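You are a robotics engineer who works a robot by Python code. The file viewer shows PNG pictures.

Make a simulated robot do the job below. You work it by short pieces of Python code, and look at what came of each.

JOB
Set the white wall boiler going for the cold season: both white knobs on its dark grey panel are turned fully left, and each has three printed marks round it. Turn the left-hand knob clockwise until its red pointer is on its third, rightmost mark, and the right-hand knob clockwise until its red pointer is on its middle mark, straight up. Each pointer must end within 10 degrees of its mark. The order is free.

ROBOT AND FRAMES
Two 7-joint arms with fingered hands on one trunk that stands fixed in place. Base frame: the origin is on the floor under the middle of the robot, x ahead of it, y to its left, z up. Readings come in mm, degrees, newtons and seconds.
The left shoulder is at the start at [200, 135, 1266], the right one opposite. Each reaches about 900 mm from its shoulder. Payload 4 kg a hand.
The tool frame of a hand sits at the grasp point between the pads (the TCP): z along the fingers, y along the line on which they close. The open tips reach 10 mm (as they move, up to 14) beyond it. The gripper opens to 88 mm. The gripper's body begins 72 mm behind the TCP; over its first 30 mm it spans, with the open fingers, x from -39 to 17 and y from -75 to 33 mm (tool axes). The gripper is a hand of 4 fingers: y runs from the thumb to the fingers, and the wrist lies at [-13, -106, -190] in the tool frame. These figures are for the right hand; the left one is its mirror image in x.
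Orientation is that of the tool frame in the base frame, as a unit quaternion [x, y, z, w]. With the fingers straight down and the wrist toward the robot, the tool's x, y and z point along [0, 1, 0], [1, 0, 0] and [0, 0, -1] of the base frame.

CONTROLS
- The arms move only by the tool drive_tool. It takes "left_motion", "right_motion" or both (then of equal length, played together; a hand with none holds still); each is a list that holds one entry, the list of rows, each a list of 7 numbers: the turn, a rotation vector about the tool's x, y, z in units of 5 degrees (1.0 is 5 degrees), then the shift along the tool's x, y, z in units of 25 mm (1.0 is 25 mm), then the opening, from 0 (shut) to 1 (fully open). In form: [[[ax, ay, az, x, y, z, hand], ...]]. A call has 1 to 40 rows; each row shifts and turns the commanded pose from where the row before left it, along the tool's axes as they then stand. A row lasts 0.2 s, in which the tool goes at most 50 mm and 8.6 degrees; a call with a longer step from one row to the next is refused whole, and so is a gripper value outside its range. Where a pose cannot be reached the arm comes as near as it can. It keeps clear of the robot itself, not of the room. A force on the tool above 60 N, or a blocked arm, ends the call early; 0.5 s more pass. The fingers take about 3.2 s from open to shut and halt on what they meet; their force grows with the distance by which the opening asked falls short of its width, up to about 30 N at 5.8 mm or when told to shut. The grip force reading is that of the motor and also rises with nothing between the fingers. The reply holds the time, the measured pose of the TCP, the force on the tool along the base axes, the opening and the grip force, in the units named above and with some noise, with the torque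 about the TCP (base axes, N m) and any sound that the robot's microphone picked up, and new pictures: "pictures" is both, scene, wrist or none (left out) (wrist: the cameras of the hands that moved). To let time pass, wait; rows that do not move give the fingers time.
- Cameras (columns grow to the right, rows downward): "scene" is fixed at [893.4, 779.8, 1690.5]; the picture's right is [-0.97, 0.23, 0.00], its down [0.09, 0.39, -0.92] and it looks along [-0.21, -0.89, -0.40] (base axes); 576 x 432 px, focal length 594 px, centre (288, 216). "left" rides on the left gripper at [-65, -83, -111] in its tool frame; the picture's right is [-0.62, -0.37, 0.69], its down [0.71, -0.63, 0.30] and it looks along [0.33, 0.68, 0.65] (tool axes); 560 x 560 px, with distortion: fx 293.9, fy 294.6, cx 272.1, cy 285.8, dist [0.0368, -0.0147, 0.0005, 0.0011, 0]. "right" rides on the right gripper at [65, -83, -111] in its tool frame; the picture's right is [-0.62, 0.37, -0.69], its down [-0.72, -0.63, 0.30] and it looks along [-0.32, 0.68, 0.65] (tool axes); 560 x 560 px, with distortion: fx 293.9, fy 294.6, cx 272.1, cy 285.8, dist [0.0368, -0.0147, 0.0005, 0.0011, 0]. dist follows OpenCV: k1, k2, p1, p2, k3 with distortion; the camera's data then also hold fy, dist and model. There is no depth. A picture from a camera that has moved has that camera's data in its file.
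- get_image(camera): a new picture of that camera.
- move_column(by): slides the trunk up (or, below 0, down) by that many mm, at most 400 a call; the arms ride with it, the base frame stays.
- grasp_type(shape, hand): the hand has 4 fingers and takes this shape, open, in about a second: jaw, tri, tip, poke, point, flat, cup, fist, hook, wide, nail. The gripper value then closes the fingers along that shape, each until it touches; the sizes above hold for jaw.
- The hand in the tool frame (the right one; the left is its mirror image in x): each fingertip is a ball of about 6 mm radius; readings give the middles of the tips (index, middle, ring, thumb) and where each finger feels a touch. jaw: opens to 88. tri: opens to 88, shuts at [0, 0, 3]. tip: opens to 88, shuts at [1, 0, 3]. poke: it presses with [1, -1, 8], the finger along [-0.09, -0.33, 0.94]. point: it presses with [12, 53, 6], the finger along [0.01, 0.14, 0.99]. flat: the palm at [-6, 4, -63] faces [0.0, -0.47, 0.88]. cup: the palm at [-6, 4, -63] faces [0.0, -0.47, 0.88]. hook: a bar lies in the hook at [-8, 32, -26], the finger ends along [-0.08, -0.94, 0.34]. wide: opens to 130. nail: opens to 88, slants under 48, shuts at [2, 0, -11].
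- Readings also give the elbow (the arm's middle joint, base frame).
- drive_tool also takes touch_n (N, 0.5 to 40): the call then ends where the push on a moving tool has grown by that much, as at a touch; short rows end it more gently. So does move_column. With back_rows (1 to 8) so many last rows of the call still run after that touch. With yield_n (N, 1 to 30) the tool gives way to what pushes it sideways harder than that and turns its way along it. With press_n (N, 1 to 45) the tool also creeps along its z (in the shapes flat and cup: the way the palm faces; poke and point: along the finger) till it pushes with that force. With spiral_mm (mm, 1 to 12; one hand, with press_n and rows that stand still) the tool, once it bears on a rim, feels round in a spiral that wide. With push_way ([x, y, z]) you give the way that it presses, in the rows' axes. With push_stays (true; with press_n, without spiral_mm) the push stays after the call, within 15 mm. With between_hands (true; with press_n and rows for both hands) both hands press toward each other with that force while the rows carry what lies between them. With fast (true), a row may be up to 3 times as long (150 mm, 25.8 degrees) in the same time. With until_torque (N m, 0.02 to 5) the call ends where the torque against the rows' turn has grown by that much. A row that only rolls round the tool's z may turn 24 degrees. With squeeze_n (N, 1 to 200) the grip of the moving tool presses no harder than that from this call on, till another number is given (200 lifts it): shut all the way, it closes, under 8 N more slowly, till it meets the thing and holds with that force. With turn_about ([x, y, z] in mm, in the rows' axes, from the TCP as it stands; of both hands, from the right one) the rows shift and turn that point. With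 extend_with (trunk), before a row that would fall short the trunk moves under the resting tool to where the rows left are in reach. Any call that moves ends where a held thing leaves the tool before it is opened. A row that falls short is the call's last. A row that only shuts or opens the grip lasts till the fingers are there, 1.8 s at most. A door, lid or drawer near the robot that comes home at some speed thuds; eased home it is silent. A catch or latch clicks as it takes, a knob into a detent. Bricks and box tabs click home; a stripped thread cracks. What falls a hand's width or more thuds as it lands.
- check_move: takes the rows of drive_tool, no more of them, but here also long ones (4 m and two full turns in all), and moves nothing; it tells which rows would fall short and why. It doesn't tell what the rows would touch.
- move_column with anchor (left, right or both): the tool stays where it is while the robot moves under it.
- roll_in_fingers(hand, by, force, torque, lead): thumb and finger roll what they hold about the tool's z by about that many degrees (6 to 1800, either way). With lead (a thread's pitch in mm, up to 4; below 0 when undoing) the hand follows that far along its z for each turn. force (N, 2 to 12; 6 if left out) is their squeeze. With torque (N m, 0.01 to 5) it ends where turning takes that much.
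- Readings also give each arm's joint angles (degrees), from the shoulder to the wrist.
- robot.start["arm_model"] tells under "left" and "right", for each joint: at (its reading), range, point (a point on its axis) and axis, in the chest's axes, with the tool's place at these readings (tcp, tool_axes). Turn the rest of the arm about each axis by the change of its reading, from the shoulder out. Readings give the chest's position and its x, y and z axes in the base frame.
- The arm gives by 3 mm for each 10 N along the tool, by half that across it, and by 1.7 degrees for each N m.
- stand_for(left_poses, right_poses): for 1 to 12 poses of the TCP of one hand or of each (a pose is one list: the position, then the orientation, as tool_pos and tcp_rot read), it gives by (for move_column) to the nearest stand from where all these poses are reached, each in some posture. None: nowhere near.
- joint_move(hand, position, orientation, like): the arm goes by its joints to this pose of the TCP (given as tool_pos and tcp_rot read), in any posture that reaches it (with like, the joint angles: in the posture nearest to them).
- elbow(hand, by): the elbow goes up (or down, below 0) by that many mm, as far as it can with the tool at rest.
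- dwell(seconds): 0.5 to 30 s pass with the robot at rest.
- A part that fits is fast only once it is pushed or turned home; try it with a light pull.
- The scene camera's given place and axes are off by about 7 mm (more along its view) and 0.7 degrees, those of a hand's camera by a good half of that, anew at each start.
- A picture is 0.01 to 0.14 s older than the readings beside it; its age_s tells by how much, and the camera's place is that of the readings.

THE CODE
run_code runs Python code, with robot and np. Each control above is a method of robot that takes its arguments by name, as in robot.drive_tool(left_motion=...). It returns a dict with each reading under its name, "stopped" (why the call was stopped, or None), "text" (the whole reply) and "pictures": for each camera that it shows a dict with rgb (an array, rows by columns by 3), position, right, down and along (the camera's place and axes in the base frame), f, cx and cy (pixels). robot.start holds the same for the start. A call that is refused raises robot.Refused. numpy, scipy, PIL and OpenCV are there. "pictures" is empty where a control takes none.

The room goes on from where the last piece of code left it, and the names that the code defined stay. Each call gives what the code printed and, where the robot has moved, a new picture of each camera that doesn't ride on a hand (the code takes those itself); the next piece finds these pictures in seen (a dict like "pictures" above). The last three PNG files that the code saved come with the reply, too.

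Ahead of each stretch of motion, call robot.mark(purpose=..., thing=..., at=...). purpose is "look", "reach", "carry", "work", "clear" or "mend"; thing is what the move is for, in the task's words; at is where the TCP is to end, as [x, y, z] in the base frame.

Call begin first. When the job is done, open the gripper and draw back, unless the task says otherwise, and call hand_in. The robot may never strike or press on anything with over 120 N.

Request:
begin()

```text
The code runs in /workdir/runs/start0.
time: 0.0
left_tool_pos: [565.6, 299.8, 1410.5]
left_tcp_rot: [0.707, 0.707, -0.001, 0.0]
left_contact_force: [0.1, 0.4, 0.3]
left_wrist_torque: [-0.01, -0.01, 0.0]
left_opening: 87.7
left_grip_force: 0.0
left_shape: jaw
left_fingertips: [[-4.8, 48.4, 2.3], [8.6, 50.2, 2.6], [22.4, 50.0, 0.3], [-0.1, -50.0, 1.3]]
left_joint angles: [19.5, -7.3, -13.2, 108.7, 23.6, 48.7, -44.1]
left_elbow: [187.1, 140.1, 1627.8]
right_tool_pos: [428.8, -172.5, 1424.5]
right_tcp_rot: [0.707, 0.707, -0.001, -0.001]
right_contact_force: [-0.3, -0.1, 0.2]
right_wrist_torque: [0.01, 0.0, -0.01]
right_opening: 87.6
right_grip_force: 0.0
right_shape: jaw
right_fingertips: [[6.0, 49.0, 1.8], [-9.1, 50.2, 2.8], [-23.5, 50.1, -0.2], [-0.4, -50.2, 1.1]]
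right_joint angles: [-4.3, -38.9, -10.8, 126.7, -3.6, 54.8, -5.3]
right_elbow: [3.4, -158.2, 1567.9]
trunk travel left (down, up): [-721.0, 49.0]
chest position: [202.0, 0.1, 1266.0]
chest axes: [[1.0, 0.0004, -0.0008], [-0.0004, 1.0, -0.0001], [0.0008, 0.0001, 1.0]]
at 0 s; pictures: scene
```

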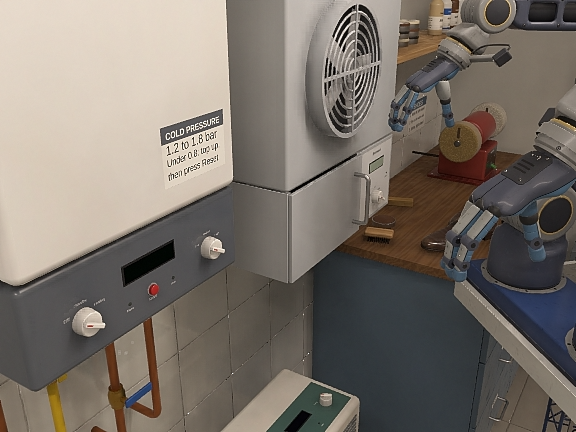

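```python
from PIL import Image
import cv2
print(robot.start.keys())
for k,v in robot.start.items():
    if k not in('pictures','text'): print(k,v)
P={}
for c in ['scene','left','right']:
    r=robot.get_image(camera=c)
    p=r['pictures'][c]; P[c]=p
    print(c,{k:v for k,v in p.items() if k!='rgb'})
    im=Image.fromarray(p['rgb']); im.resize((im.width*2,im.height*2),Image.LANCZOS).save(c+'.png')
```

```text
dict_keys(['stopped', 'text', 'time', 'left_tool_pos', 'left_tcp_rot', 'left_contact_force', 'left_wrist_torque', 'left_opening', 'left_grip_force', 'left_shape', 'left_fingertips', 'left_joint angles', 'left_elbow', 'right_tool_pos', 'right_tcp_rot', 'right_contact_force', 'right_wrist_torque', 'right_opening', 'right_grip_force', 'right_shape', 'right_fingertips', 'right_joint angles', 'right_elbow', 'trunk travel left (down, up)', 'chest position', 'chest axes', 'pictures', 'arm_model'])
stopped None
time 0.0
left_tool_pos [565.6, 299.8, 1410.5]
left_tcp_rot [0.707, 0.707, -0.001, 0.0]
left_contact_force [0.1, 0.4, 0.3]
left_wrist_torque [-0.01, -0.01, 0.0]
left_opening 87.7
left_grip_force 0.0
left_shape jaw
left_fingertips [[-4.8, 48.4, 2.3], [8.6, 50.2, 2.6], [22.4, 50.0, 0.3], [-0.1, -50.0, 1.3]]
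left_joint angles [19.5, -7.3, -13.2, 108.7, 23.6, 48.7, -44.1]
left_elbow [187.1, 140.1, 1627.8]
right_tool_pos [428.8, -172.5, 1424.5]
right_tcp_rot [0.707, 0.707, -0.001, -0.001]
right_contact_force [-0.3, -0.1, 0.2]
right_wrist_torque [0.01, 0.0, -0.01]
right_opening 87.6
right_grip_force 0.0
right_shape jaw
right_fingertips [[6.0, 49.0, 1.8], [-9.1, 50.2, 2.8], [-23.5, 50.1, -0.2], [-0.4, -50.2, 1.1]]
right_joint angles [-4.3, -38.9, -10.8, 126.7, -3.6, 54.8, -5.3]
right_elbow [3.4, -158.2, 1567.9]
trunk travel left (down, up) [-721.0, 49.0]
chest position [202.0, 0.1, 1266.0]
chest axes [[1.0, 0.0004, -0.0008], [-0.0004, 1.0, -0.0001], [0.0008, 0.0001, 1.0]]
arm_model {'left': {'at': [19.47, -7.26, -13.25, 108.72, 23.59, 48.72, -44.06], 'range': [[-124.0, 124.0], [-84.0, 118.0], [-147.0, 147.0], [2.0, 147.0], [-164.0, 164.0], [-115.0, 115.0], [-172.0, 172.0]], 'point': [[-0.9, 134.9, -149.5], [-1.1, 134.9, 0.5], [-14.0, 130.4, 107.7], [-13.4, 139.6, 362.5], [77.0, 198.0, 378.2], [257.0, 311.7, 334.4], [299.2, 311.7, 278.6]], 'axis': [[-0.0008, -0.0001, 1.0], [-0.3333, 0.9428, -0.0002], [0.12, 0.0422, -0.9919], [-0.5387, 0.842, -0.0294], [-0.8283, -0.5229, 0.2012], [-0.5553, 0.7185, -0.4188], [-0.6024, -0.0004, 0.7982]], 'slides': [False, False, False, False, False, False, False], 'tcp': [363.0, 299.2, 144.7], 'tool_axes': [[-0.0004, 1.0, 0.0002], [1.0, 0.0004, 0.0008], [0.0008, 0.0002, -1.0]]}, 'right': {'at': [-4.34, -38.87, -10.84, 126.73, -3.62, 54.76, -5.34], 'range': [[-124.0, 124.0], [-84.0, 118.0], [-147.0, 147.0], [2.0, 147.0], [-164.0, 164.0], [-115.0, 115.0], [-172.0, 172.0]], 'point': [[-0.9, -135.1, -149.6], [-1.1, -135.1, 0.4], [-68.8, -140.2, 84.6], [-198.1, -157.0, 303.7], [-97.5, -169.0, 343.4], [119.1, -185.4, 349.7], [161.2, -185.5, 293.8]], 'axis':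 [[0.0008, 0.0001, -1.0], [-0.0757, 0.9971, 0.0], [-0.6264, -0.0475, 0.7781], [0.0716, 0.9904, 0.1182], [0.9967, -0.0756, 0.0291], [0.0739, 0.9957, 0.0554], [0.6022, -0.0003, -0.7983]], 'slides': [False, False, False, False, False, False, False], 'tcp': [225.1, -172.9, 160.0], 'tool_axes': [[-0.0005, 1.0, -0.0007], [1.0, 0.0005, 0.0005], [0.0005, -0.0007, -1.0]]}}
scene {'position': array([ 893.4,  779.8, 1690.5]), 'right': array([-0.9738,  0.2274,  0.    ]), 'down': array([ 0.0917,  0.3927, -0.9151]), 'along': array([-0.2081, -0.8911, -0.4032]), 'f': 593.5, 'cx': 288.0, 'cy': 216.0, 'age_s': 0.129}
left {'position': array([ 481.3,  234.7, 1521.7]), 'right': array([-0.3686, -0.6197, -0.6929]), 'down': array([-0.6303,  0.7144, -0.3037]), 'along': array([ 0.6833,  0.3248, -0.654 ]), 'f': 293.9, 'cx': 272.1, 'cy': 285.8, 'fy': 294.6, 'dist': array([ 0.0368, -0.0147,  0.0005,  0.0011,  0.    ]), 'model': 'radial', 'age_s': 0.121}
right {'position': array([ 344.4, -107.1, 1536.4]), 'right': array([ 0.3698, -0.6196,  0.6924]), 'down': array([-0.63  , -0.7149, -0.3033]), 'along': array([ 0.6828, -0.324 , -0.6547]), 'f': 293.9, 'cx': 272.1, 'cy': 285.8, 'fy': 294.6, 'dist': array([ 0.0368, -0.0147,  0.0005,  0.0011,  0.    ]), 'model': 'radial', 'age_s': 0.13}
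at 0 s; pictures: scene.png, left.png, right.png
```

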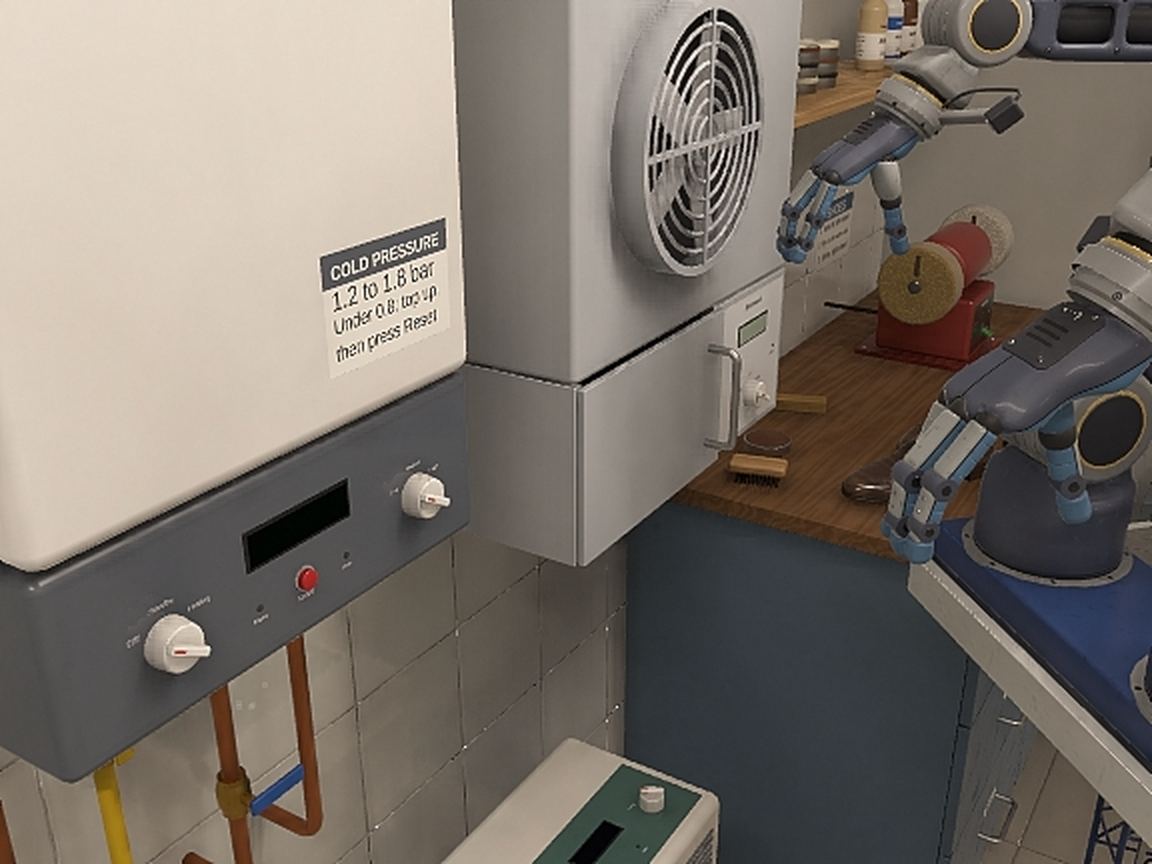

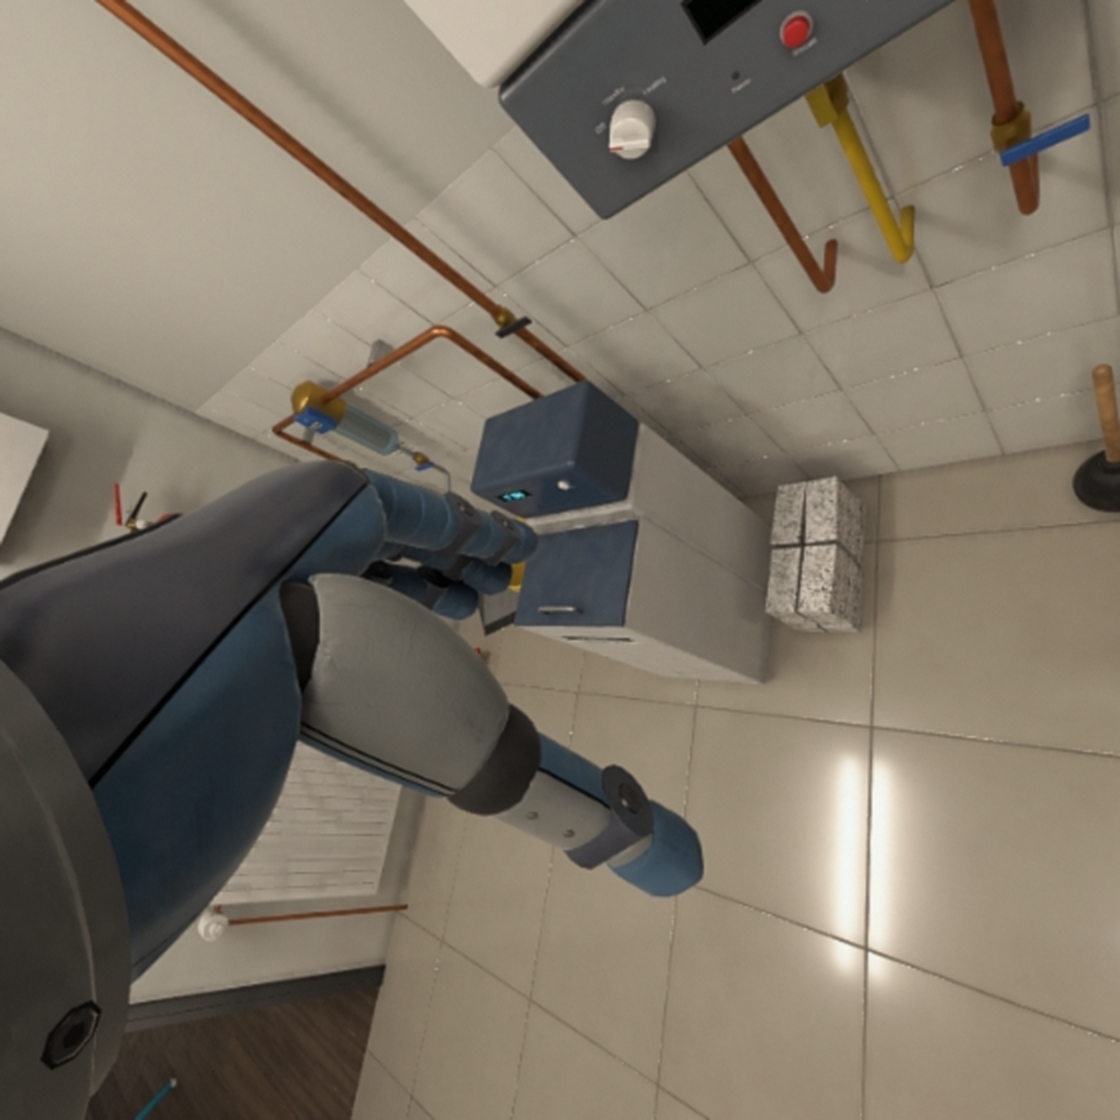

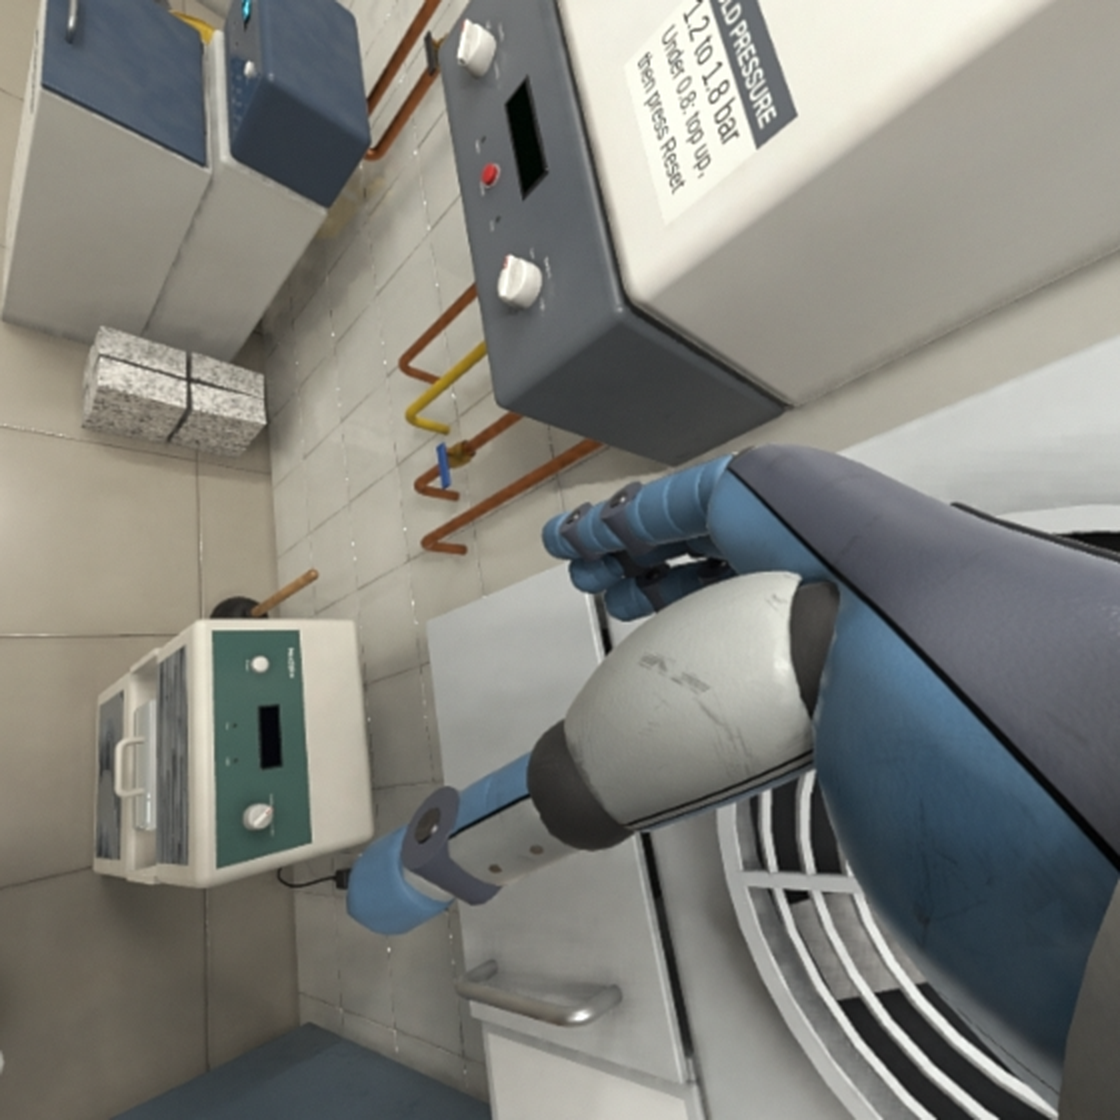

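```python
from scipy.spatial.transform import Rotation as Rot
def avg_img(c,n=6):
    ims=[];
    for i in range(n):
        p=robot.get_image(camera=c)['pictures'][c]; ims.append(p['rgb'].astype(float))
    p=dict(p); p['rgb']=np.clip(np.mean(ims,0)+.5,0,255).astype(np.uint8); return p
for c in P: P[c]=avg_img(c)
from PIL import ImageDraw
def crop(p,u,v,h=30,s=8,grid=True):
    u=int(round(u));v=int(round(v))
    im=Image.fromarray(p['rgb']).crop((u-h,v-h,u+h,v+h)).resize((2*h*s,2*h*s),Image.BICUBIC)
    if grid:
        d=ImageDraw.Draw(im)
        for k in range(u-h,u+h):
            if k%10==0:
                x=(k-(u-h)+.5)*s; d.line([(x,0),(x,8)],fill=(0,255,0)); d.text((x+2,8),str(k),fill=(0,255,0))
        for k in range(v-h,v+h):
            if k%10==0:
                y=(k-(v-h)+.5)*s; d.line([(0,y),(8,y)],fill=(0,255,0)); d.text((10,y-4),str(k),fill=(0,255,0))
    return im
def sheet(ims,name,cols=3):
    w=max(i.width for i in ims);h=max(i.height for i in ims)
    rows=(len(ims)+cols-1)//cols
    S=Image.new('RGB',(w*cols,h*rows))
    for k,i in enumerate(ims): S.paste(i,((k%cols)*w,(k//cols)*h))
    S.save(name)
sheet([crop(P['scene'],87,320),crop(P['scene'],153,285),crop(P['scene'],212,246),crop(P['left'],316,62),crop(P['right'],238,30),crop(P['right'],260,140)],'z.png')
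```

```text
at 0 s; pictures: z.png
```

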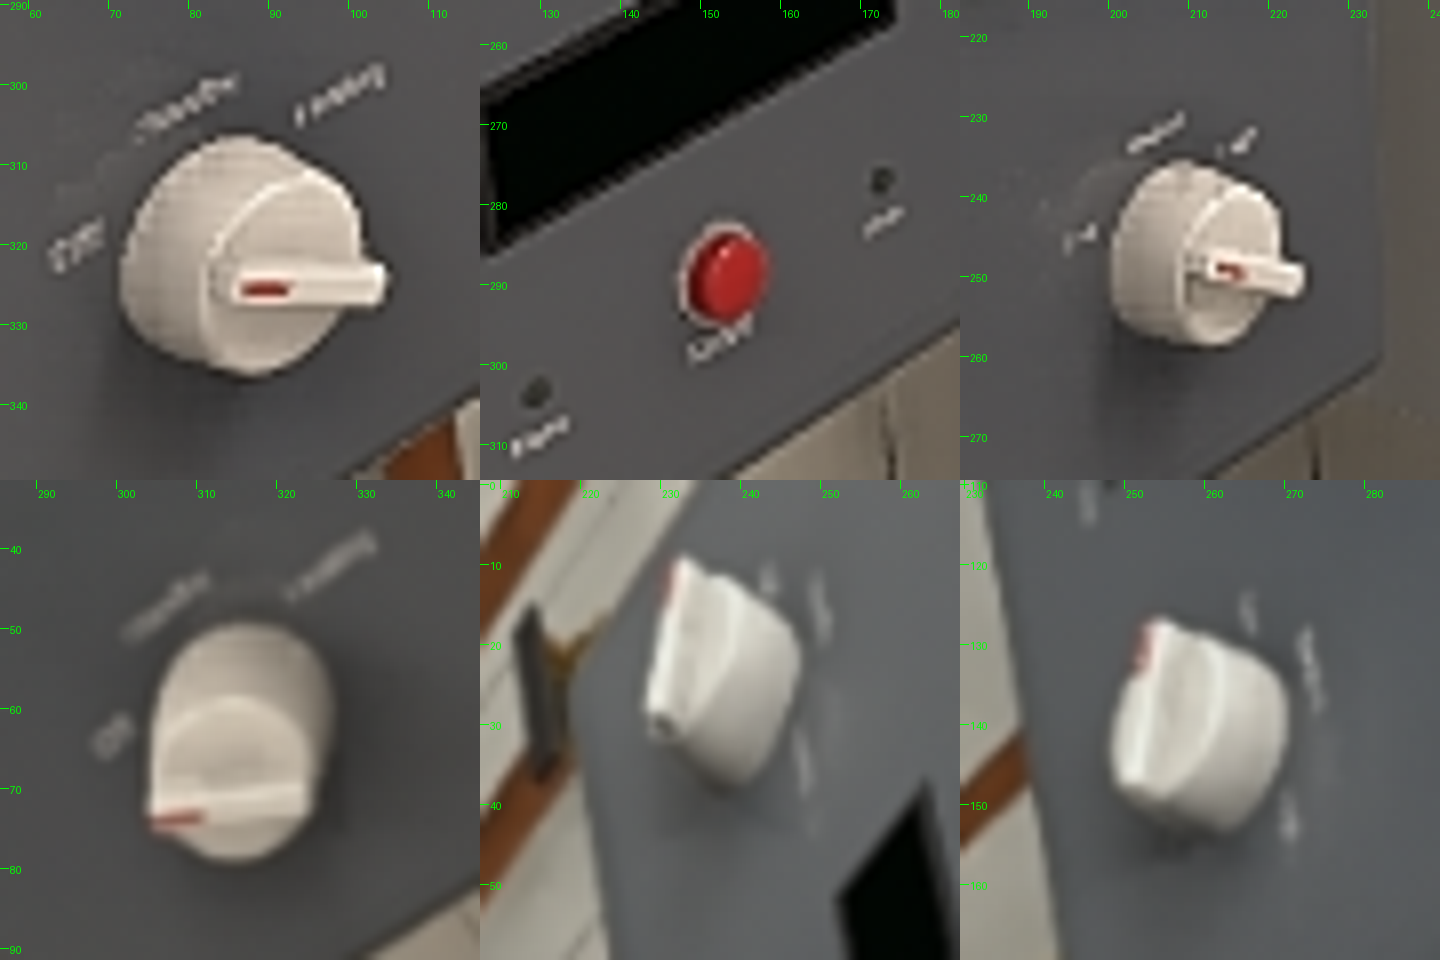

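```python
def ray(p,u,v):
    f=p['f'];fy=p.get('fy',f)
    if 'dist' in p:
        K=np.array([[f,0,p['cx']],[0,fy,p['cy']],[0,0,1.]])
        x,y=cv2.undistortPoints(np.array([[[u,v]]],float),K,np.array(p['dist'],float))[0,0]
    else: x,y=(u-p['cx'])/f,(v-p['cy'])/fy
    d=p['along']+x*p['right']+y*p['down']
    return np.array(p['position'],float),d/np.linalg.norm(d)
def proj(p,X):
    X=np.atleast_2d(X)-p['position']
    c=np.stack([X@p['right'],X@p['down'],X@p['along']],1)
    f=p['f'];fy=p.get('fy',f)
    K=np.array([[f,0,p['cx']],[0,fy,p['cy']],[0,0,1.]])
    return cv2.projectPoints(c,np.zeros(3),np.zeros(3),K,np.array(p.get('dist',np.zeros(5)),float))[0][:,0]
def tri(obs):
    A=np.zeros((3,3));b=np.zeros(3);rs=[]
    for p,u,v in obs:
        o,d=ray(p,u,v);M=np.eye(3)-np.outer(d,d);A+=M;b+=M@o;rs.append((o,M))
    X=np.linalg.solve(A,b)
    return X,[round(float(np.linalg.norm(M@(X-o))),1) for o,M in rs]
np.set_printoptions(precision=2,suppress=True)
S,L,R_=P['scene'],P['left'],P['right']
print('btn',tri([(S,153.8,289),(L,397.5,15.7),(R_,244,87.3)]))
print('Lptr',tri([(S,89.3,325.6),(L,307.5,73.8),(R_,231,12)]))
print('Lbar c',tri([(S,95,325.5),(L,314,73),(R_,230,20.5)]))
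print('Rptr',tri([(S,215,249),(R_,252.3,130.5)]))
print('Rbar c',tri([(S,218.5,250),(R_,251,138)]))
sheet([crop(S,148,263,40,6),crop(S,192,150,45,5),crop(L,375,30,40,6),crop(R_,258,75,40,6),crop(R_,355,60,60,4),crop(L,275,75,40,6)],'z.png')
```

```text
btn (array([ 916.2 ,    8.02, 1253.41]), [7.5, 2.7, 4.9])
Lptr (array([ 994.68,  117.19, 1275.08]), [7.3, 3.2, 5.6])
Lbar c (array([ 989.37,  109.58, 1268.56]), [6.8, 2.7, 4.5])
Rptr (array([ 818.17,  -60.67, 1270.51]), [5.4, 5.4])
Rbar c (array([ 812.02,  -67.82, 1264.3 ]), [5.3, 5.3])
at 0 s; pictures: z.png
```

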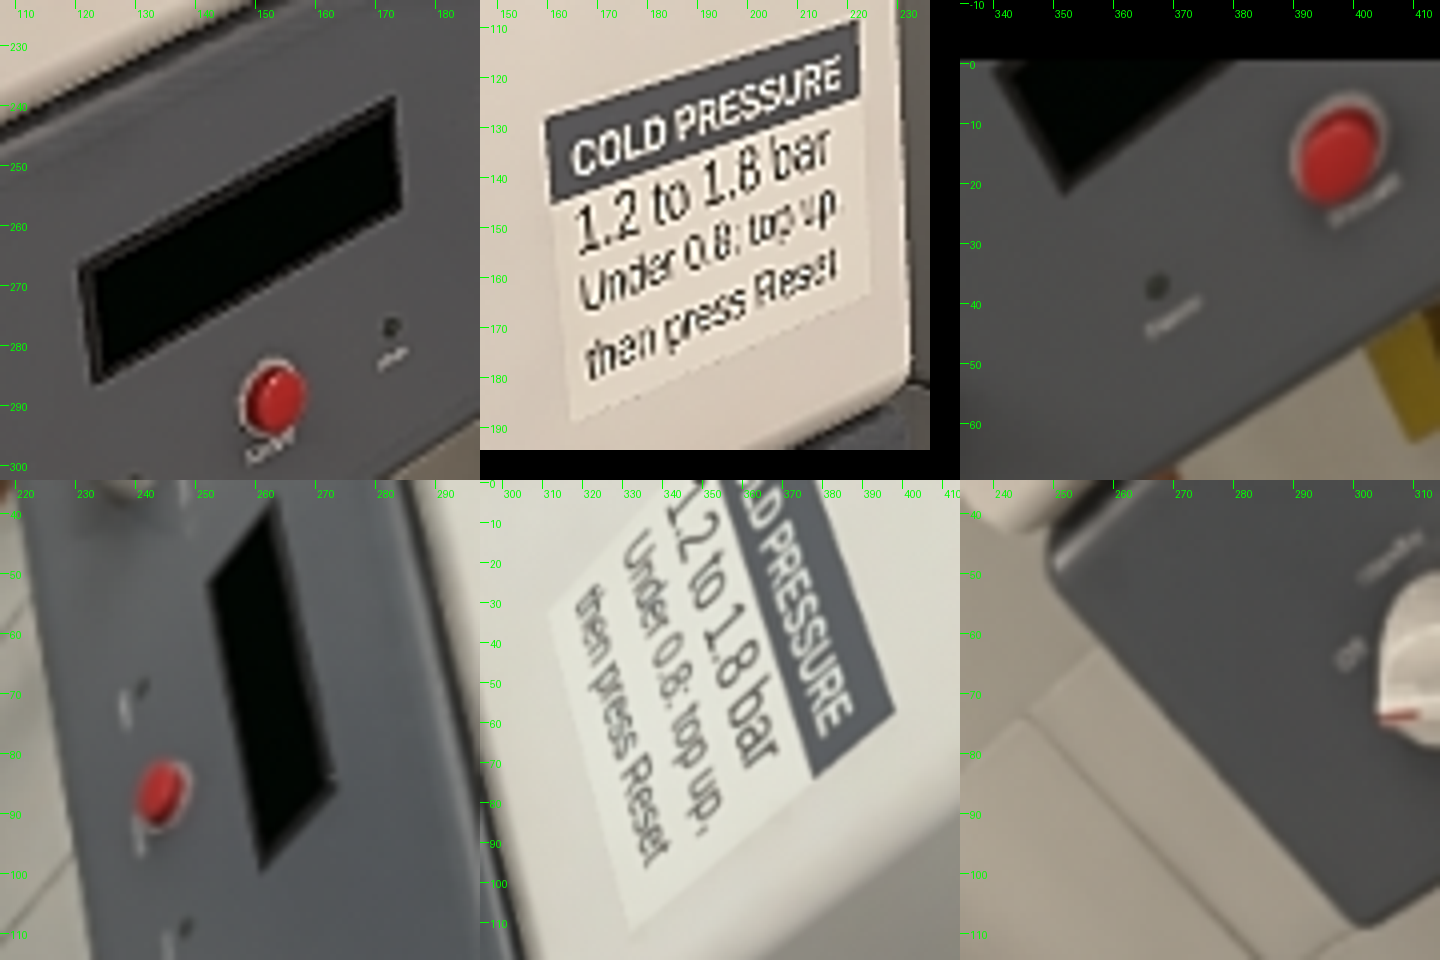

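```python
from scipy.optimize import least_squares
obs0={ # name: {cam:(u,v)}
'dTL':{'scene':(120.3,266.7),'right':(263.3,37),'left':(339.5,1)},
'dBL':{'scene':(123,286.5),'right':(251.7,50.7),'left':(351.7,22)},
'dTR':{'scene':(173,238),'right':(273.3,86)},
'dBR':{'scene':(174.3,257),'right':(260.8,100)},
'ledL':{'scene':(129.5,303.3),'right':(241,68.7),'left':(367.3,37.2)},
'ledR':{'scene':(172.7,277),'right':(248.3,109)},
'btn':{'scene':(153.8,289),'left':(397.3,16),'right':(243.7,86.7)},
'lTR':{'scene':(221.5,108.3),'right':(398.3,57.3)},
'lMR':{'scene':(222.3,123.8),'right':(378,74.2)},
'lBR':{'scene':(224.5,163),'right':(332,113)},
'lBL':{'scene':(164.5,188.8),'right':(311,32)},
'Lptr':{'scene':(89.3,325.6),'left':(307.5,73.8),'right':(231,12)},
'Lc':{'scene':(95,325.5),'left':(314,73),'right':(229.7,20.5)},
'Rptr':{'scene':(215,249),'right':(252.3,130.5)},
'Rc':{'scene':(218.5,250),'right':(251,138)},
}
def adj(p,e):
    q=dict(p);Rm=Rot.from_rotvec(np.radians(e[3:])).as_matrix()
    q['position']=p['position']+e[:3]
    for k in('right','down','along'): q[k]=Rm@p[k]
    return q
def frame(yaw):
    n=np.array([np.cos(yaw),np.sin(yaw),0]); r=np.array([n[1],-n[0],0]); return n,r,np.array([0,0,1.])
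def model(x):
    O=x[:3];n,r,u=frame(x[3]);a=x[4:]
    W=lambda s,h,o=0:O+s*r+h*u-o*n
    return {'dTL':W(-a[0],a[1],1),'dBL':W(-a[0],-a[1],1),'dTR':W(a[0],a[1],1),'dBR':W(a[0],-a[1],1),
     'ledL':W(a[2],a[4]),'ledR':W(a[3],a[4]),'btn':W(*a[5:8]),
     'lTR':W(a[8],a[10],a[13]),'lMR':W(a[8],a[11],a[13]),'lBR':W(a[8],a[12],a[13]),'lBL':W(a[9],a[12],a[13]),
     'Lc':W(a[14],a[16],a[17]),'Rc':W(a[15],a[16],a[17]),'Lptr':W(a[18],a[19],a[17]),'Rptr':W(a[20],a[21],a[17])}
cams=['scene','left','right']
def res(x):
    M=model(x[:26]);r=[]
    for i,c in enumerate(cams):
        e=x[26+6*i:32+6*i];q=adj(P[c],e)
        for k,o in obs0.items():
            if c in o: r+=list((proj(q,M[k])[0]-o[c])/0.5)
        s=1 if c=='scene' else .55
        r+=list(e[:3]/(5*s))+list(e[3:]/(.45*s))
    return np.array(r)
x0=np.r_[920,5,1290,-np.pi/4, 50,15,-40,40,-40,0,-40,5,150,50,200,180,130,10,-125,125,-20,30,-130,-15,120,-15,np.zeros(18)]
sol=least_squares(res,x0);x=sol.x
print(sol.cost,x[:3],np.degrees(x[3]),x[4:26],x[26:].reshape(3,6))
M0=model(x[:26]);print(M0['Lc'],M0['Rc'])
cov=np.linalg.inv(sol.jac.T@sol.jac);print(np.sqrt(np.diag(cov))[:4]*[1,1,1,57.3])
PA={c:adj(P[c],x[26+6*i:32+6*i]) for i,c in enumerate(cams)}
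O=x[:3].copy();n,r,u=frame(x[3]);X0=x.copy()
def rect(p,C,half=45,s=6,n_=None):
    g=(np.arange(2*half*s)+.5)/s-half
    A,B=np.meshgrid(g,-g)
    X=C+A.reshape(-1,1)*r+B.reshape(-1,1)*u
    uv=proj(p,X).astype(np.float32).reshape(A.shape+(2,))
    return Image.fromarray(cv2.remap(p['rgb'],uv[...,0],uv[...,1],cv2.INTER_CUBIC))
h=x[4+17]
sheet([rect(PA['scene'],M0['Lc']+n*h,40),rect(PA['left'],M0['Lc']+n*h,40),rect(PA['scene'],M0['Rc']+n*h,40),rect(PA['scene'],M0['Lc'],40),rect(PA['left'],M0['Lc'],40),rect(PA['scene'],M0['Rc'],40)],'z.png')
```

```text
17.13264474623505 [ 913.77    0.85 1301.85] -45.36835836137863 [  52.33   15.29  -44.91   44.47  -46.52   -0.47  -44.29    4.47  178.22
   39.33  186.6   162.64   98.86    5.28 -123.44  128.62  -30.73   24.11
 -133.05  -24.69  119.22  -25.04] [[-1.23  3.39  4.45 -0.66 -0.19 -0.24]
 [-2.95 -1.49  1.09 -0.14  0.06 -0.11]
 [ 3.32  0.46 -2.44 -0.26  0.21 -0.06]]
[ 984.67  104.73 1271.12] [ 805.3   -72.35 1271.12]
[3.71 2.62 2.88 0.24]
at 0 s; pictures: z.png
```

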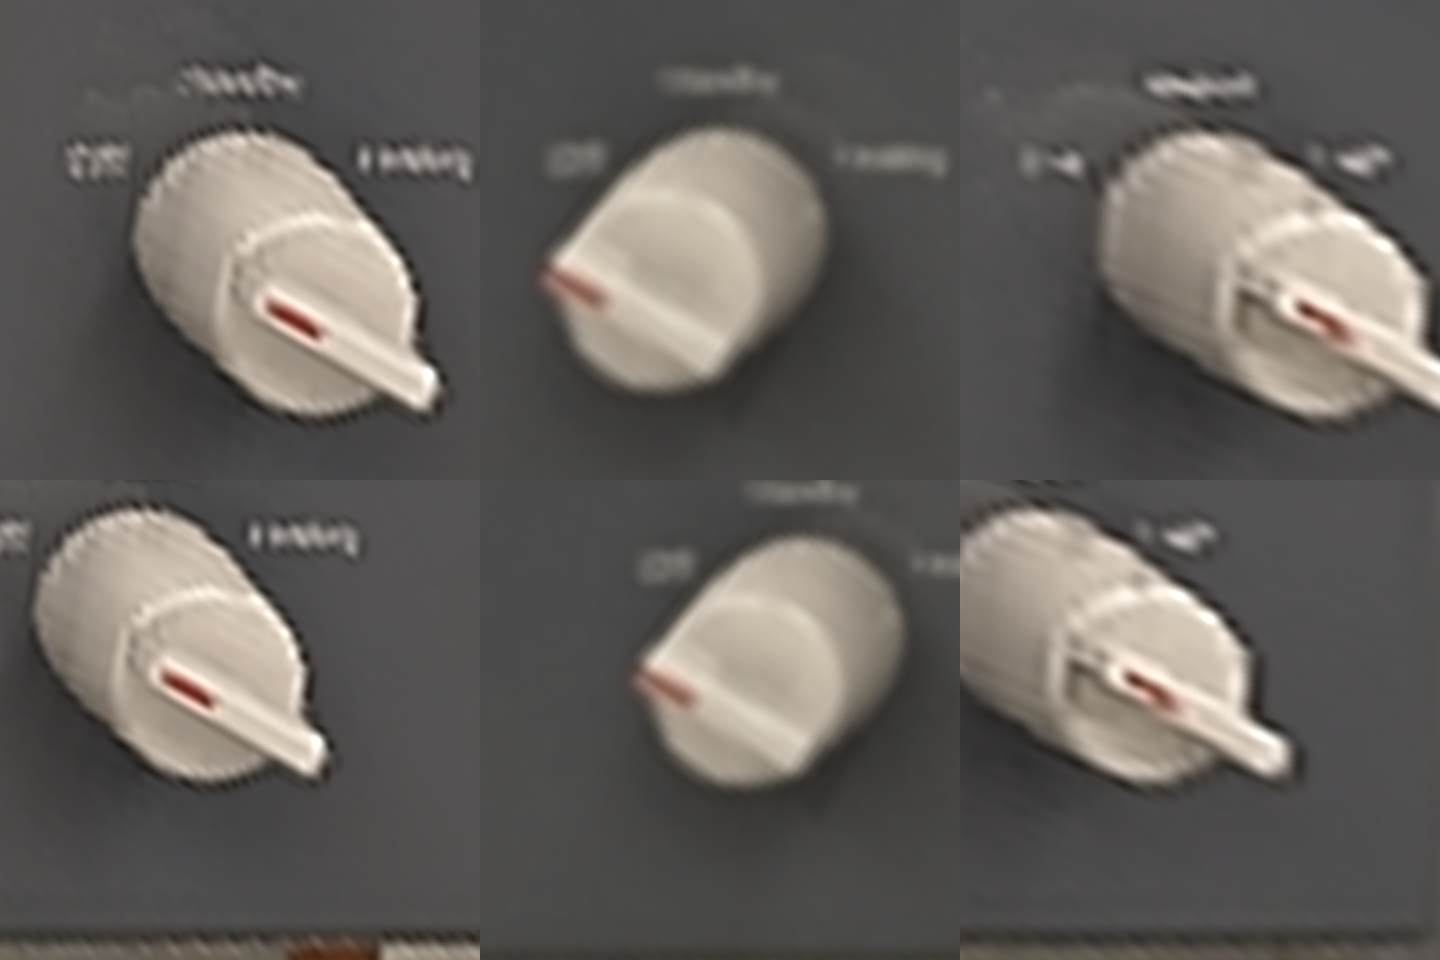

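```python
from scipy.spatial.transform import Slerp
KL=M0['Lc']+n*h; KR=M0['Rc']+n*h   # knob centres on the panel
print(KL,KR,n,r)
def ori(a):  # wrist side at clock angle a (deg, clockwise from up as one faces the panel)
    a=np.radians(a); y=-(np.cos(a)*u+np.sin(a)*r); return Rot.from_matrix(np.stack([np.cross(y,n),y,n],1))
def rows_from(p0,R0,poses):
    rows=[]
    for p,Rr,g in poses:
        rows.append([*(np.degrees((R0.inv()*Rr).as_rotvec())/5),*(R0.inv().apply(p-p0)/25),g]); p0,R0=p,Rr
    return [[float(v) for v in w] for w in rows]
def pose(res,hand='left'): return np.array(res[hand+'_tool_pos'],float),Rot.from_quat(res[hand+'_tcp_rot'])
def seg(p0,R0,p1,R1,N,g0,g1,ease=True,via=None):
    sl=Slerp([0,1],Rot.concatenate([R0,R1]));out=[]
    if ease:
        w=np.minimum(np.minimum(np.arange(1,N+1),np.arange(N,0,-1)),3.).astype(float); ts=np.cumsum(w)/w.sum()
    else: ts=np.arange(1,N+1)/N
    for t in ts:
        t=min(t,1)
        p=p0+(p1-p0)*t if via is None else (1-t)**2*p0+2*t*(1-t)*via+t*t*p1
        out.append((p,sl(t),g0+(g1-g0)*t))
    return out
p0,R0=pose(robot.start)
for a0 in (30,45,60):
    print(a0,np.degrees((R0.inv()*ori(a0)).magnitude()))
    ps=seg(p0,R0,KL-n*80,ori(a0),12,1,1,False)+[(KL-n*17,ori(a0),1)]+[(KL-n*17,ori(a0+k),1) for k in range(15,136,15)]
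    try: print(robot.check_move(left_motion=[rows_from(p0,R0,ps)])['text'])
    except robot.Refused as e: print('ref',e)
```

```text
[1001.61   87.57 1271.12] [ 822.24  -89.51 1271.12] [ 0.7  -0.71  0.  ] [-0.71 -0.7   0.  ]
30 128.7063472817419
every row is in reach
left fingertips at the last pose, as now bent (base frame): [[995.0, 103.0, 1320.0], [1006.0, 112.0, 1317.0], [1013.0, 124.0, 1314.0], [980.0, 90.0, 1223.0]]
45 119.72112560171858
every row is in reach
left fingertips at the last pose, as now bent (base frame): [[986.0, 94.0, 1320.0], [997.0, 104.0, 1322.0], [1005.0, 116.0, 1322.0], [989.0, 99.0, 1221.0]]
60 111.50090549430531
left hand would fall short: row 22 (row 22: the arm is stretched; short by 1.0 mm and 13.0 degrees; no clear posture reaches the last pose from here; it does with the tool turned by [11.0, 10.0, 26.0] degrees about the base axes; with extend_with the robot looks for a place from which the rows are in reach)
left fingertips at the last pose, as now bent (base frame): [[977.0, 86.0, 1317.0], [988.0, 94.0, 1322.0], [995.0, 106.0, 1326.0], [999.0, 108.0, 1223.0]]
at 0 s; pictures: scene
```

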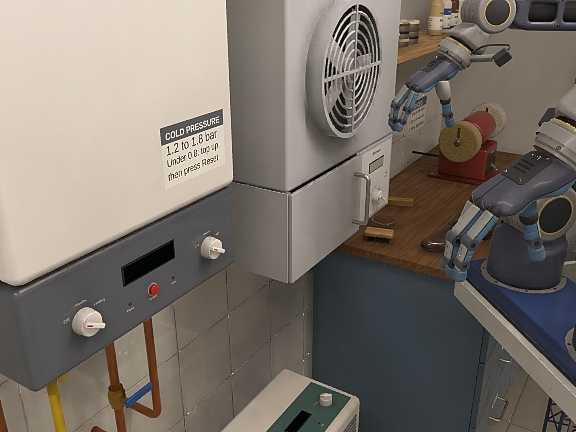

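```python
AM=robot.start['arm_model']['left'];CH=np.array(robot.start['chest position'])
def fk(q):
    Rm=np.eye(3);t=np.zeros(3);pts=[];axs=[]
    for i in range(7):
        a=np.array(AM['axis'][i]);a=a/np.linalg.norm(a);p=np.array(AM['point'][i])
        pts.append(Rm@p+t+CH);axs.append(Rm@a)
        Ri=Rot.from_rotvec(a*np.radians(q[i]-AM['at'][i])).as_matrix()
        t=t+Rm@(p-Ri@p);Rm=Rm@Ri
    return Rm@np.array(AM['tcp'])+t+CH,Rot.from_matrix(Rm@np.array(AM['tool_axes']).T),np.array(pts),np.array(axs)
def ik(q,p,Rr):
    q=np.array(q,float)
    for it in range(200):
        pp,RR,pts,axs=fk(q)
        e=np.r_[(p-pp)/300,(Rr*RR.inv()).as_rotvec()]
        if np.linalg.norm(e)<1e-4:break
        J=np.vstack([np.cross(axs,pp-pts).T/300,axs.T])
        dq=J.T@np.linalg.solve(J@J.T+1e-4*np.eye(6),e); dq*=min(1,.03/np.abs(dq).max())
        q+=np.degrees(dq)
    return q,pts
for a0 in (30,):
    ps=seg(p0,R0,KL-n*80,ori(a0),12,1,1,False)+[(KL-n*17,ori(a0),1)]+[(KL-n*17,ori(a0+k),1) for k in range(15,121,15)]
    ps+=[(KL-n*70,ori(a0+120),1)]+seg(KL-n*70,ori(a0+120),KR-n*70,ori(90),4,1,1,False)+[(KR-n*17,ori(90+k),1) for k in range(0,91,15)]
    q=AM['at']
    for p,Rr,g in ps:
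        q,pts=ik(q,p,Rr);print(p.round(),q.round(),pts[3].round(),pts[5].round())
    print(robot.check_move(left_motion=[rows_from(p0,R0,ps)])['text'])
```

```text
[ 597.  287. 1399.] [ 19.  -2. -12. 106.  27.  49. -35.] [ 220.  150. 1628.] [ 493.  315. 1588.]
[ 629.  274. 1387.] [ 18.   3. -11. 103.  30.  49. -26.] [ 249.  159. 1625.] [ 524.  317. 1573.]
[ 661.  261. 1376.] [ 18.   7. -11. 101.  35.  49. -18.] [ 277.  167. 1619.] [ 554.  319. 1556.]
[ 692.  248. 1364.] [ 17.  12. -11.  98.  39.  48. -10.] [ 304.  173. 1612.] [ 581.  319. 1537.]
[ 724.  235. 1352.] [ 16.  16. -10.  96.  44.  47.  -3.] [ 330.  179. 1602.] [ 607.  317. 1517.]
[ 756.  222. 1341.] [15. 21. -9. 94. 49. 46.  5.] [ 354.  183. 1591.] [ 632.  314. 1495.]
[ 787.  209. 1329.] [15. 25. -8. 92. 55. 44. 11.] [ 377.  187. 1579.] [ 655.  307. 1472.]
[ 819.  196. 1318.] [14. 29. -7. 89. 60. 42. 18.] [ 399.  189. 1565.] [ 678.  299. 1448.]
[ 850.  183. 1306.] [13. 33. -6. 87. 66. 40. 25.] [ 420.  189. 1550.] [ 700.  287. 1425.]
[ 882.  170. 1294.] [12. 37. -4. 84. 71. 37. 31.] [ 441.  189. 1533.] [ 722.  272. 1401.]
[ 914.  157. 1283.] [11. 41. -3. 80. 77. 34. 37.] [ 461.  186. 1514.] [ 744.  255. 1378.]
[ 945.  144. 1271.] [ 9. 46. -1. 76. 82. 30. 44.] [ 480.  181. 1493.] [ 767.  235. 1356.]
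[ 990.  100. 1271.] [ 2. 52. -6. 63. 75. 29. 59.] [ 508.  151. 1458.] [ 811.  190. 1356.]
[ 990.  100. 1271.] [ 7. 51.  6. 69. 97. 17. 17.] [ 502.  169. 1465.] [ 797.  176. 1337.]
[ 990.  100. 1271.] [ -2.  51.  -8.  74. 136.  25. -22.] [ 505.  131. 1464.] [ 787.  166. 1313.]
[ 990.  100. 1271.] [ -9.  54. -20.  76. 155.  36. -42.] [ 511.   98. 1450.] [ 781.  161. 1286.]
[ 990.  100. 1271.] [-13.  58. -27.  76. 167.  46. -57.] [ 520.   79. 1428.] [ 781.  160. 1259.]
[ 990.  100. 1271.] [-15.  63. -32.  74. 174.  56. -70.] [ 530.   70. 1402.] [ 786.  165. 1232.]
[ 990.  100. 1271.] [-14.  68. -35.  70. 179.  66. -80.] [ 541.   69. 1373.] [ 796.  175. 1207.]
[ 990.  100. 1271.] [-13.  73. -38.  64. 182.  73. -90.] [ 550.   76. 1342.] [ 809.  188. 1187.]
[ 990.  100. 1271.] [-11.  79. -42.  56. 185.  79. -99.] [ 558.   92. 1310.] [ 826.  205. 1173.]
[ 952.  137. 1271.] [-11.  75. -43.  68. 183.  89. -96.] [ 554.   92. 1334.] [ 789.  243. 1173.]
[ 908.   93. 1271.] [-20.  65. -39.  90. 182.  88. -91.] [ 526.   40. 1395.] [ 727.  182. 1187.]
[ 863.   49. 1271.] [-27.  55. -35. 106. 182.  84. -86.] [ 488.   11. 1449.] [ 669.  124. 1207.]
[ 818.    5. 1271.] [-33.  46. -31. 117. 185.  76. -82.] [ 445.   -2. 1496.] [ 614.   70. 1232.]
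[ 773.  -40. 1271.] [-38.  37. -25. 125. 190.  67. -79.] [ 401.   -4. 1535.] [ 564.   21. 1259.]
[ 810.  -77. 1271.] [-40.  41. -24. 115. 194.  61. -81.] [ 411.  -20. 1518.] [ 602.  -17. 1259.]
[ 810.  -77. 1271.] [-42.  46. -28. 114. 195.  72. -89.] [ 422.  -40. 1494.] [ 606.  -12. 1232.]
[ 810.  -77. 1271.] [-43.  51. -32. 112. 196.  82. -96.] [ 434.  -57. 1467.] [ 616.   -2. 1207.]
[ 810.  -77. 1271.] [ -44.   57.  -36.  110.  196.   91. -102.] [ 445.  -70. 1438.] [ 630.   11. 1187.]
[ 810.  -77. 1271.] [ -44.   62.  -41.  106.  196.   99. -109.] [ 456.  -78. 1410.] [ 647.   28. 1173.]
[ 810.  -77. 1271.] [ -44.   67.  -46.  103.  195.  106. -116.] [ 466.  -83. 1382.] [ 666.   47. 1166.]
[ 810.  -77. 1271.] [ -43.   72.  -52.   99.  195.  111. -123.] [ 475.  -84. 1356.] [ 686.   66. 1165.]
every row is in reach
left fingertips at the last pose, as now bent (base frame): [[807.0, -83.0, 1320.0], [817.0, -74.0, 1321.0], [825.0, -62.0, 1321.0], [810.0, -78.0, 1221.0]]
at 0 s; pictures: scene
```

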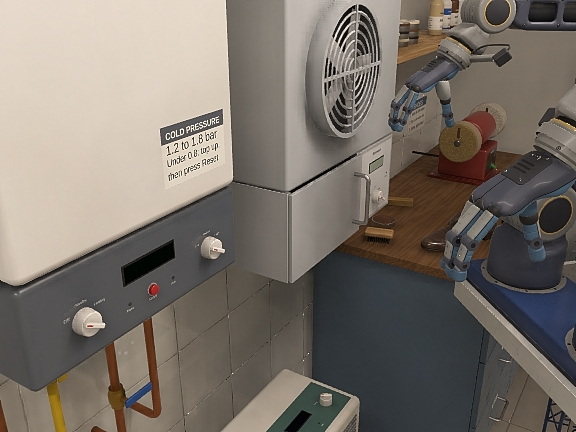

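```python
def pc(X): X=np.array(X)-O; return np.array([X@r,X@u,-X@n]).round()
X,e=tri([(PA['scene'],289,283),(PA['right'],214,311)]);print('fan unit corner',X,e,pc(X))
X,e=tri([(PA['scene'],290,193),(PA['right'],293,287)]);print('fan unit corner',X,e,pc(X))
print(pc(KR),pc(KL),pc(robot.start['right_tool_pos']),pc(p0))
RG=np.array(AM['range'])
def ik2(q,p,Rr):
    q0=np.array(q,float)
    def f(q):
        pp,RR,_,_=fk(q)
        return np.r_[(p-pp),np.degrees((Rr*RR.inv()).as_rotvec())*3,(q-q0)*.02]
    s=least_squares(f,np.clip(q0,RG[:,0]+6,RG[:,1]-6),bounds=(RG[:,0]+5,RG[:,1]-5))
    return s.x,fk(s.x)[2],np.linalg.norm(s.fun[:6])
for a0 in (0,15,30):
    ps=seg(p0,R0,KL-n*80,ori(a0),12,1,1,False)+[(KL-n*17,ori(a0),1)]+[(KL-n*17,ori(a0+k),1) for k in range(10,131,10)]
    ps+=[(KL-n*70,ori(a0+120),1)]+seg(KL-n*70,ori(a0+120),KR-n*70,ori(60),4,1,1,False)+[(KR-n*17,ori(60+k),1) for k in range(0,61,15)]
    q=AM['at'];print(a0)
    for i,(p,Rr,g) in enumerate(ps):
        q,pts,e=ik2(q,p,Rr)
        if i>10 and i%2==0:print(p.round(),q.round(),pts[3].round(),pts[5].round(),round(e,1))
    print(robot.check_move(left_motion=[rows_from(p0,R0,ps)])['text'])
```

```text
fan unit corner [ 647.47 -251.45 1090.36] [0.1, 0.1] [ 367. -211.    8.]
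fan unit corner [ 641.18 -262.93 1281.86] [1.1, 1.1] [379. -20.   4.]
[129. -31.  -0.] [-123.  -31.    0.] [467. 123. 217.] [ 38. 109. 457.]
0
[ 990.  100. 1271.] [  4.  61. -11.  42.  63.  56. 101.] [ 533.  167. 1409.] [ 847.  226. 1377.] 0.0
[ 990.  100. 1271.] [ 3. 54. -7. 57. 67. 38. 75.] [ 514.  155. 1447.] [ 822.  201. 1366.] 0.0
[ 990.  100. 1271.] [ 7. 51.  5. 68. 84. 19. 35.] [ 503.  168. 1464.] [ 801.  180. 1344.] 0.0
[ 990.  100. 1271.] [ -6.  52. -16.  74. 135.  27. -16.] [ 506.  114. 1461.] [ 787.  166. 1313.] 0.0
[ 990.  100. 1271.] [-10.  55. -22.  76. 159.  39. -49.] [ 514.   94. 1444.] [ 781.  161. 1278.] 0.5
[ 990.  100. 1271.] [  22.   63.   35.   75.  159.   44. -112.] [ 518.  241. 1405.] [ 784.  163. 1240.] 0.1
[ 990.  100. 1271.] [  20.   67.   30.   70.  150.   56. -119.] [ 530.  234. 1380.] [ 796.  175. 1207.] 0.0
[ 952.  137. 1271.] [  26.   62.   29.   81.  148.   61. -118.] [ 510.  263. 1406.] [ 758.  212. 1207.] 0.0
[ 863.   49. 1271.] [  25.   47.   32.  107.  159.   56. -101.] [ 469.  236. 1488.] [ 666.  143. 1252.] 24.8
[ 773.  -40. 1271.] [-73.  72. -87. 124. 154.  59.  21.] [ 335. -184. 1374.] [ 570.   27. 1313.] 0.0
[ 810.  -77. 1271.] [ -68.  113. -114.  115.  159.   60.   55.] [ 357. -166. 1139.] [ 601.  -21. 1291.] 4.3
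[ 810.  -77. 1271.] [ -73.  113. -111.  113.  159.   42.   32.] [ 333. -177. 1138.] [ 595.  -51. 1276.] 40.7
every row is in reach
left fingertips at the last pose, as now bent (base frame): [[839.0, -51.0, 1300.0], [845.0, -46.0, 1288.0], [848.0, -39.0, 1276.0], [779.0, -109.0, 1245.0]]
15
[ 990.  100. 1271.] [  2.  56. -10.  54.  67.  43.  82.] [ 519.  154. 1440.] [ 828.  207. 1370.] 0.0
[ 990.  100. 1271.] [ 4. 52. -1. 65. 78. 24. 49.] [ 505.  158. 1462.] [ 806.  185. 1351.] 0.0
[ 990.  100. 1271.] [ -4.  51. -12.  73. 126.  25.  -6.] [ 504.  124. 1464.] [ 790.  169. 1322.] 0.0
[ 990.  100. 1271.] [-13.  56. -28.  76. 155.  38. -36.] [ 512.   79. 1443.] [ 781.  161. 1286.] 0.0
[ 990.  100. 1271.] [  26.   64.   42.   75.  159.   39. -115.] [ 515.  259. 1398.] [ 783.  165. 1248.] 2.9
[ 990.  100. 1271.] [  23.   68.   38.   72.  150.   51. -122.] [ 526.  251. 1377.] [ 792.  171. 1215.] 0.0
[ 990.  100. 1271.] [  21.   72.   33.   64.  139.   61. -127.] [ 537.  242. 1350.] [ 809.  188. 1187.] 0.0
[ 952.  137. 1271.] [  27.   67.   32.   75.  138.   66. -127.] [ 517.  274. 1377.] [ 772.  226. 1187.] 0.0
[ 863.   49. 1271.] [  44.   74.   68.  107.  159.   56. -148.] [ 476.  353. 1355.] [ 663.  126. 1226.] 17.1
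[ 773.  -40. 1271.] [-74.  74. -88. 124. 154.  60.  23.] [ 335. -187. 1363.] [ 570.   27. 1313.] 0.0
[ 810.  -77. 1271.] [ -68.  113. -114.  115.  159.   60.   55.] [ 357. -166. 1139.] [ 601.  -21. 1291.] 4.3
[ 810.  -77. 1271.] [ -73.  113. -111.  113.  159.   42.   32.] [ 333. -177. 1138.] [ 595.  -51. 1276.] 40.7
every row is in reach
left fingertips at the last pose, as now bent (base frame): [[839.0, -51.0, 1300.0], [845.0, -46.0, 1288.0], [848.0, -39.0, 1276.0], [779.0, -109.0, 1246.0]]
30
[ 990.  100. 1271.] [ 2. 52. -6. 63. 75. 30. 58.] [ 508.  150. 1458.] [ 811.  190. 1356.] 0.0
[ 990.  100. 1271.] [ -1.  51.  -9.  71. 115.  23.   6.] [ 504.  134. 1465.] [ 793.  172. 1329.] 0.0
[ 990.  100. 1271.] [-12.  55. -27.  76. 149.  35. -29.] [ 510.   84. 1448.] [ 782.  162. 1295.] 0.0
[ 990.  100. 1271.] [ 16.  58.  23.  75. 159.  39. -93.] [ 515.  211. 1430.] [ 783.  168. 1258.] 5.4
[ 990.  100. 1271.] [  21.   65.   33.   73.  154.   50. -116.] [ 524.  237. 1393.] [ 789.  168. 1223.] 0.0
[ 990.  100. 1271.] [  19.   69.   28.   66.  145.   61. -123.] [ 536.  230. 1365.] [ 804.  183. 1194.] 0.0
[ 990.  100. 1271.] [  16.   74.   22.   56.  137.   69. -128.] [ 547.  221. 1332.] [ 826.  205. 1173.] 0.0
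[ 952.  137. 1271.] [  22.   69.   22.   68.  136.   76. -130.] [ 530.  251. 1364.] [ 789.  243. 1173.] 0.0
[ 863.   49. 1271.] [  46.   81.   75.  108.  159.   56. -164.] [ 476.  366. 1312.] [ 661.  118. 1225.] 5.6
[ 773.  -40. 1271.] [-74.  79. -91. 124. 153.  62.  28.] [ 336. -193. 1338.] [ 570.   27. 1313.] 0.0
[ 810.  -77. 1271.] [ -68.  113. -114.  115.  159.   60.   55.] [ 357. -166. 1139.] [ 601.  -21. 1291.] 4.3
[ 810.  -77. 1271.] [ -73.  113. -111.  113.  159.   42.   32.] [ 333. -177. 1138.] [ 595.  -51. 1276.] 40.7
every row is in reach
left fingertips at the last pose, as now bent (base frame): [[839.0, -51.0, 1300.0], [845.0, -46.0, 1288.0], [848.0, -39.0, 1276.0], [779.0, -109.0, 1246.0]]
at 0 s; pictures: scene
```

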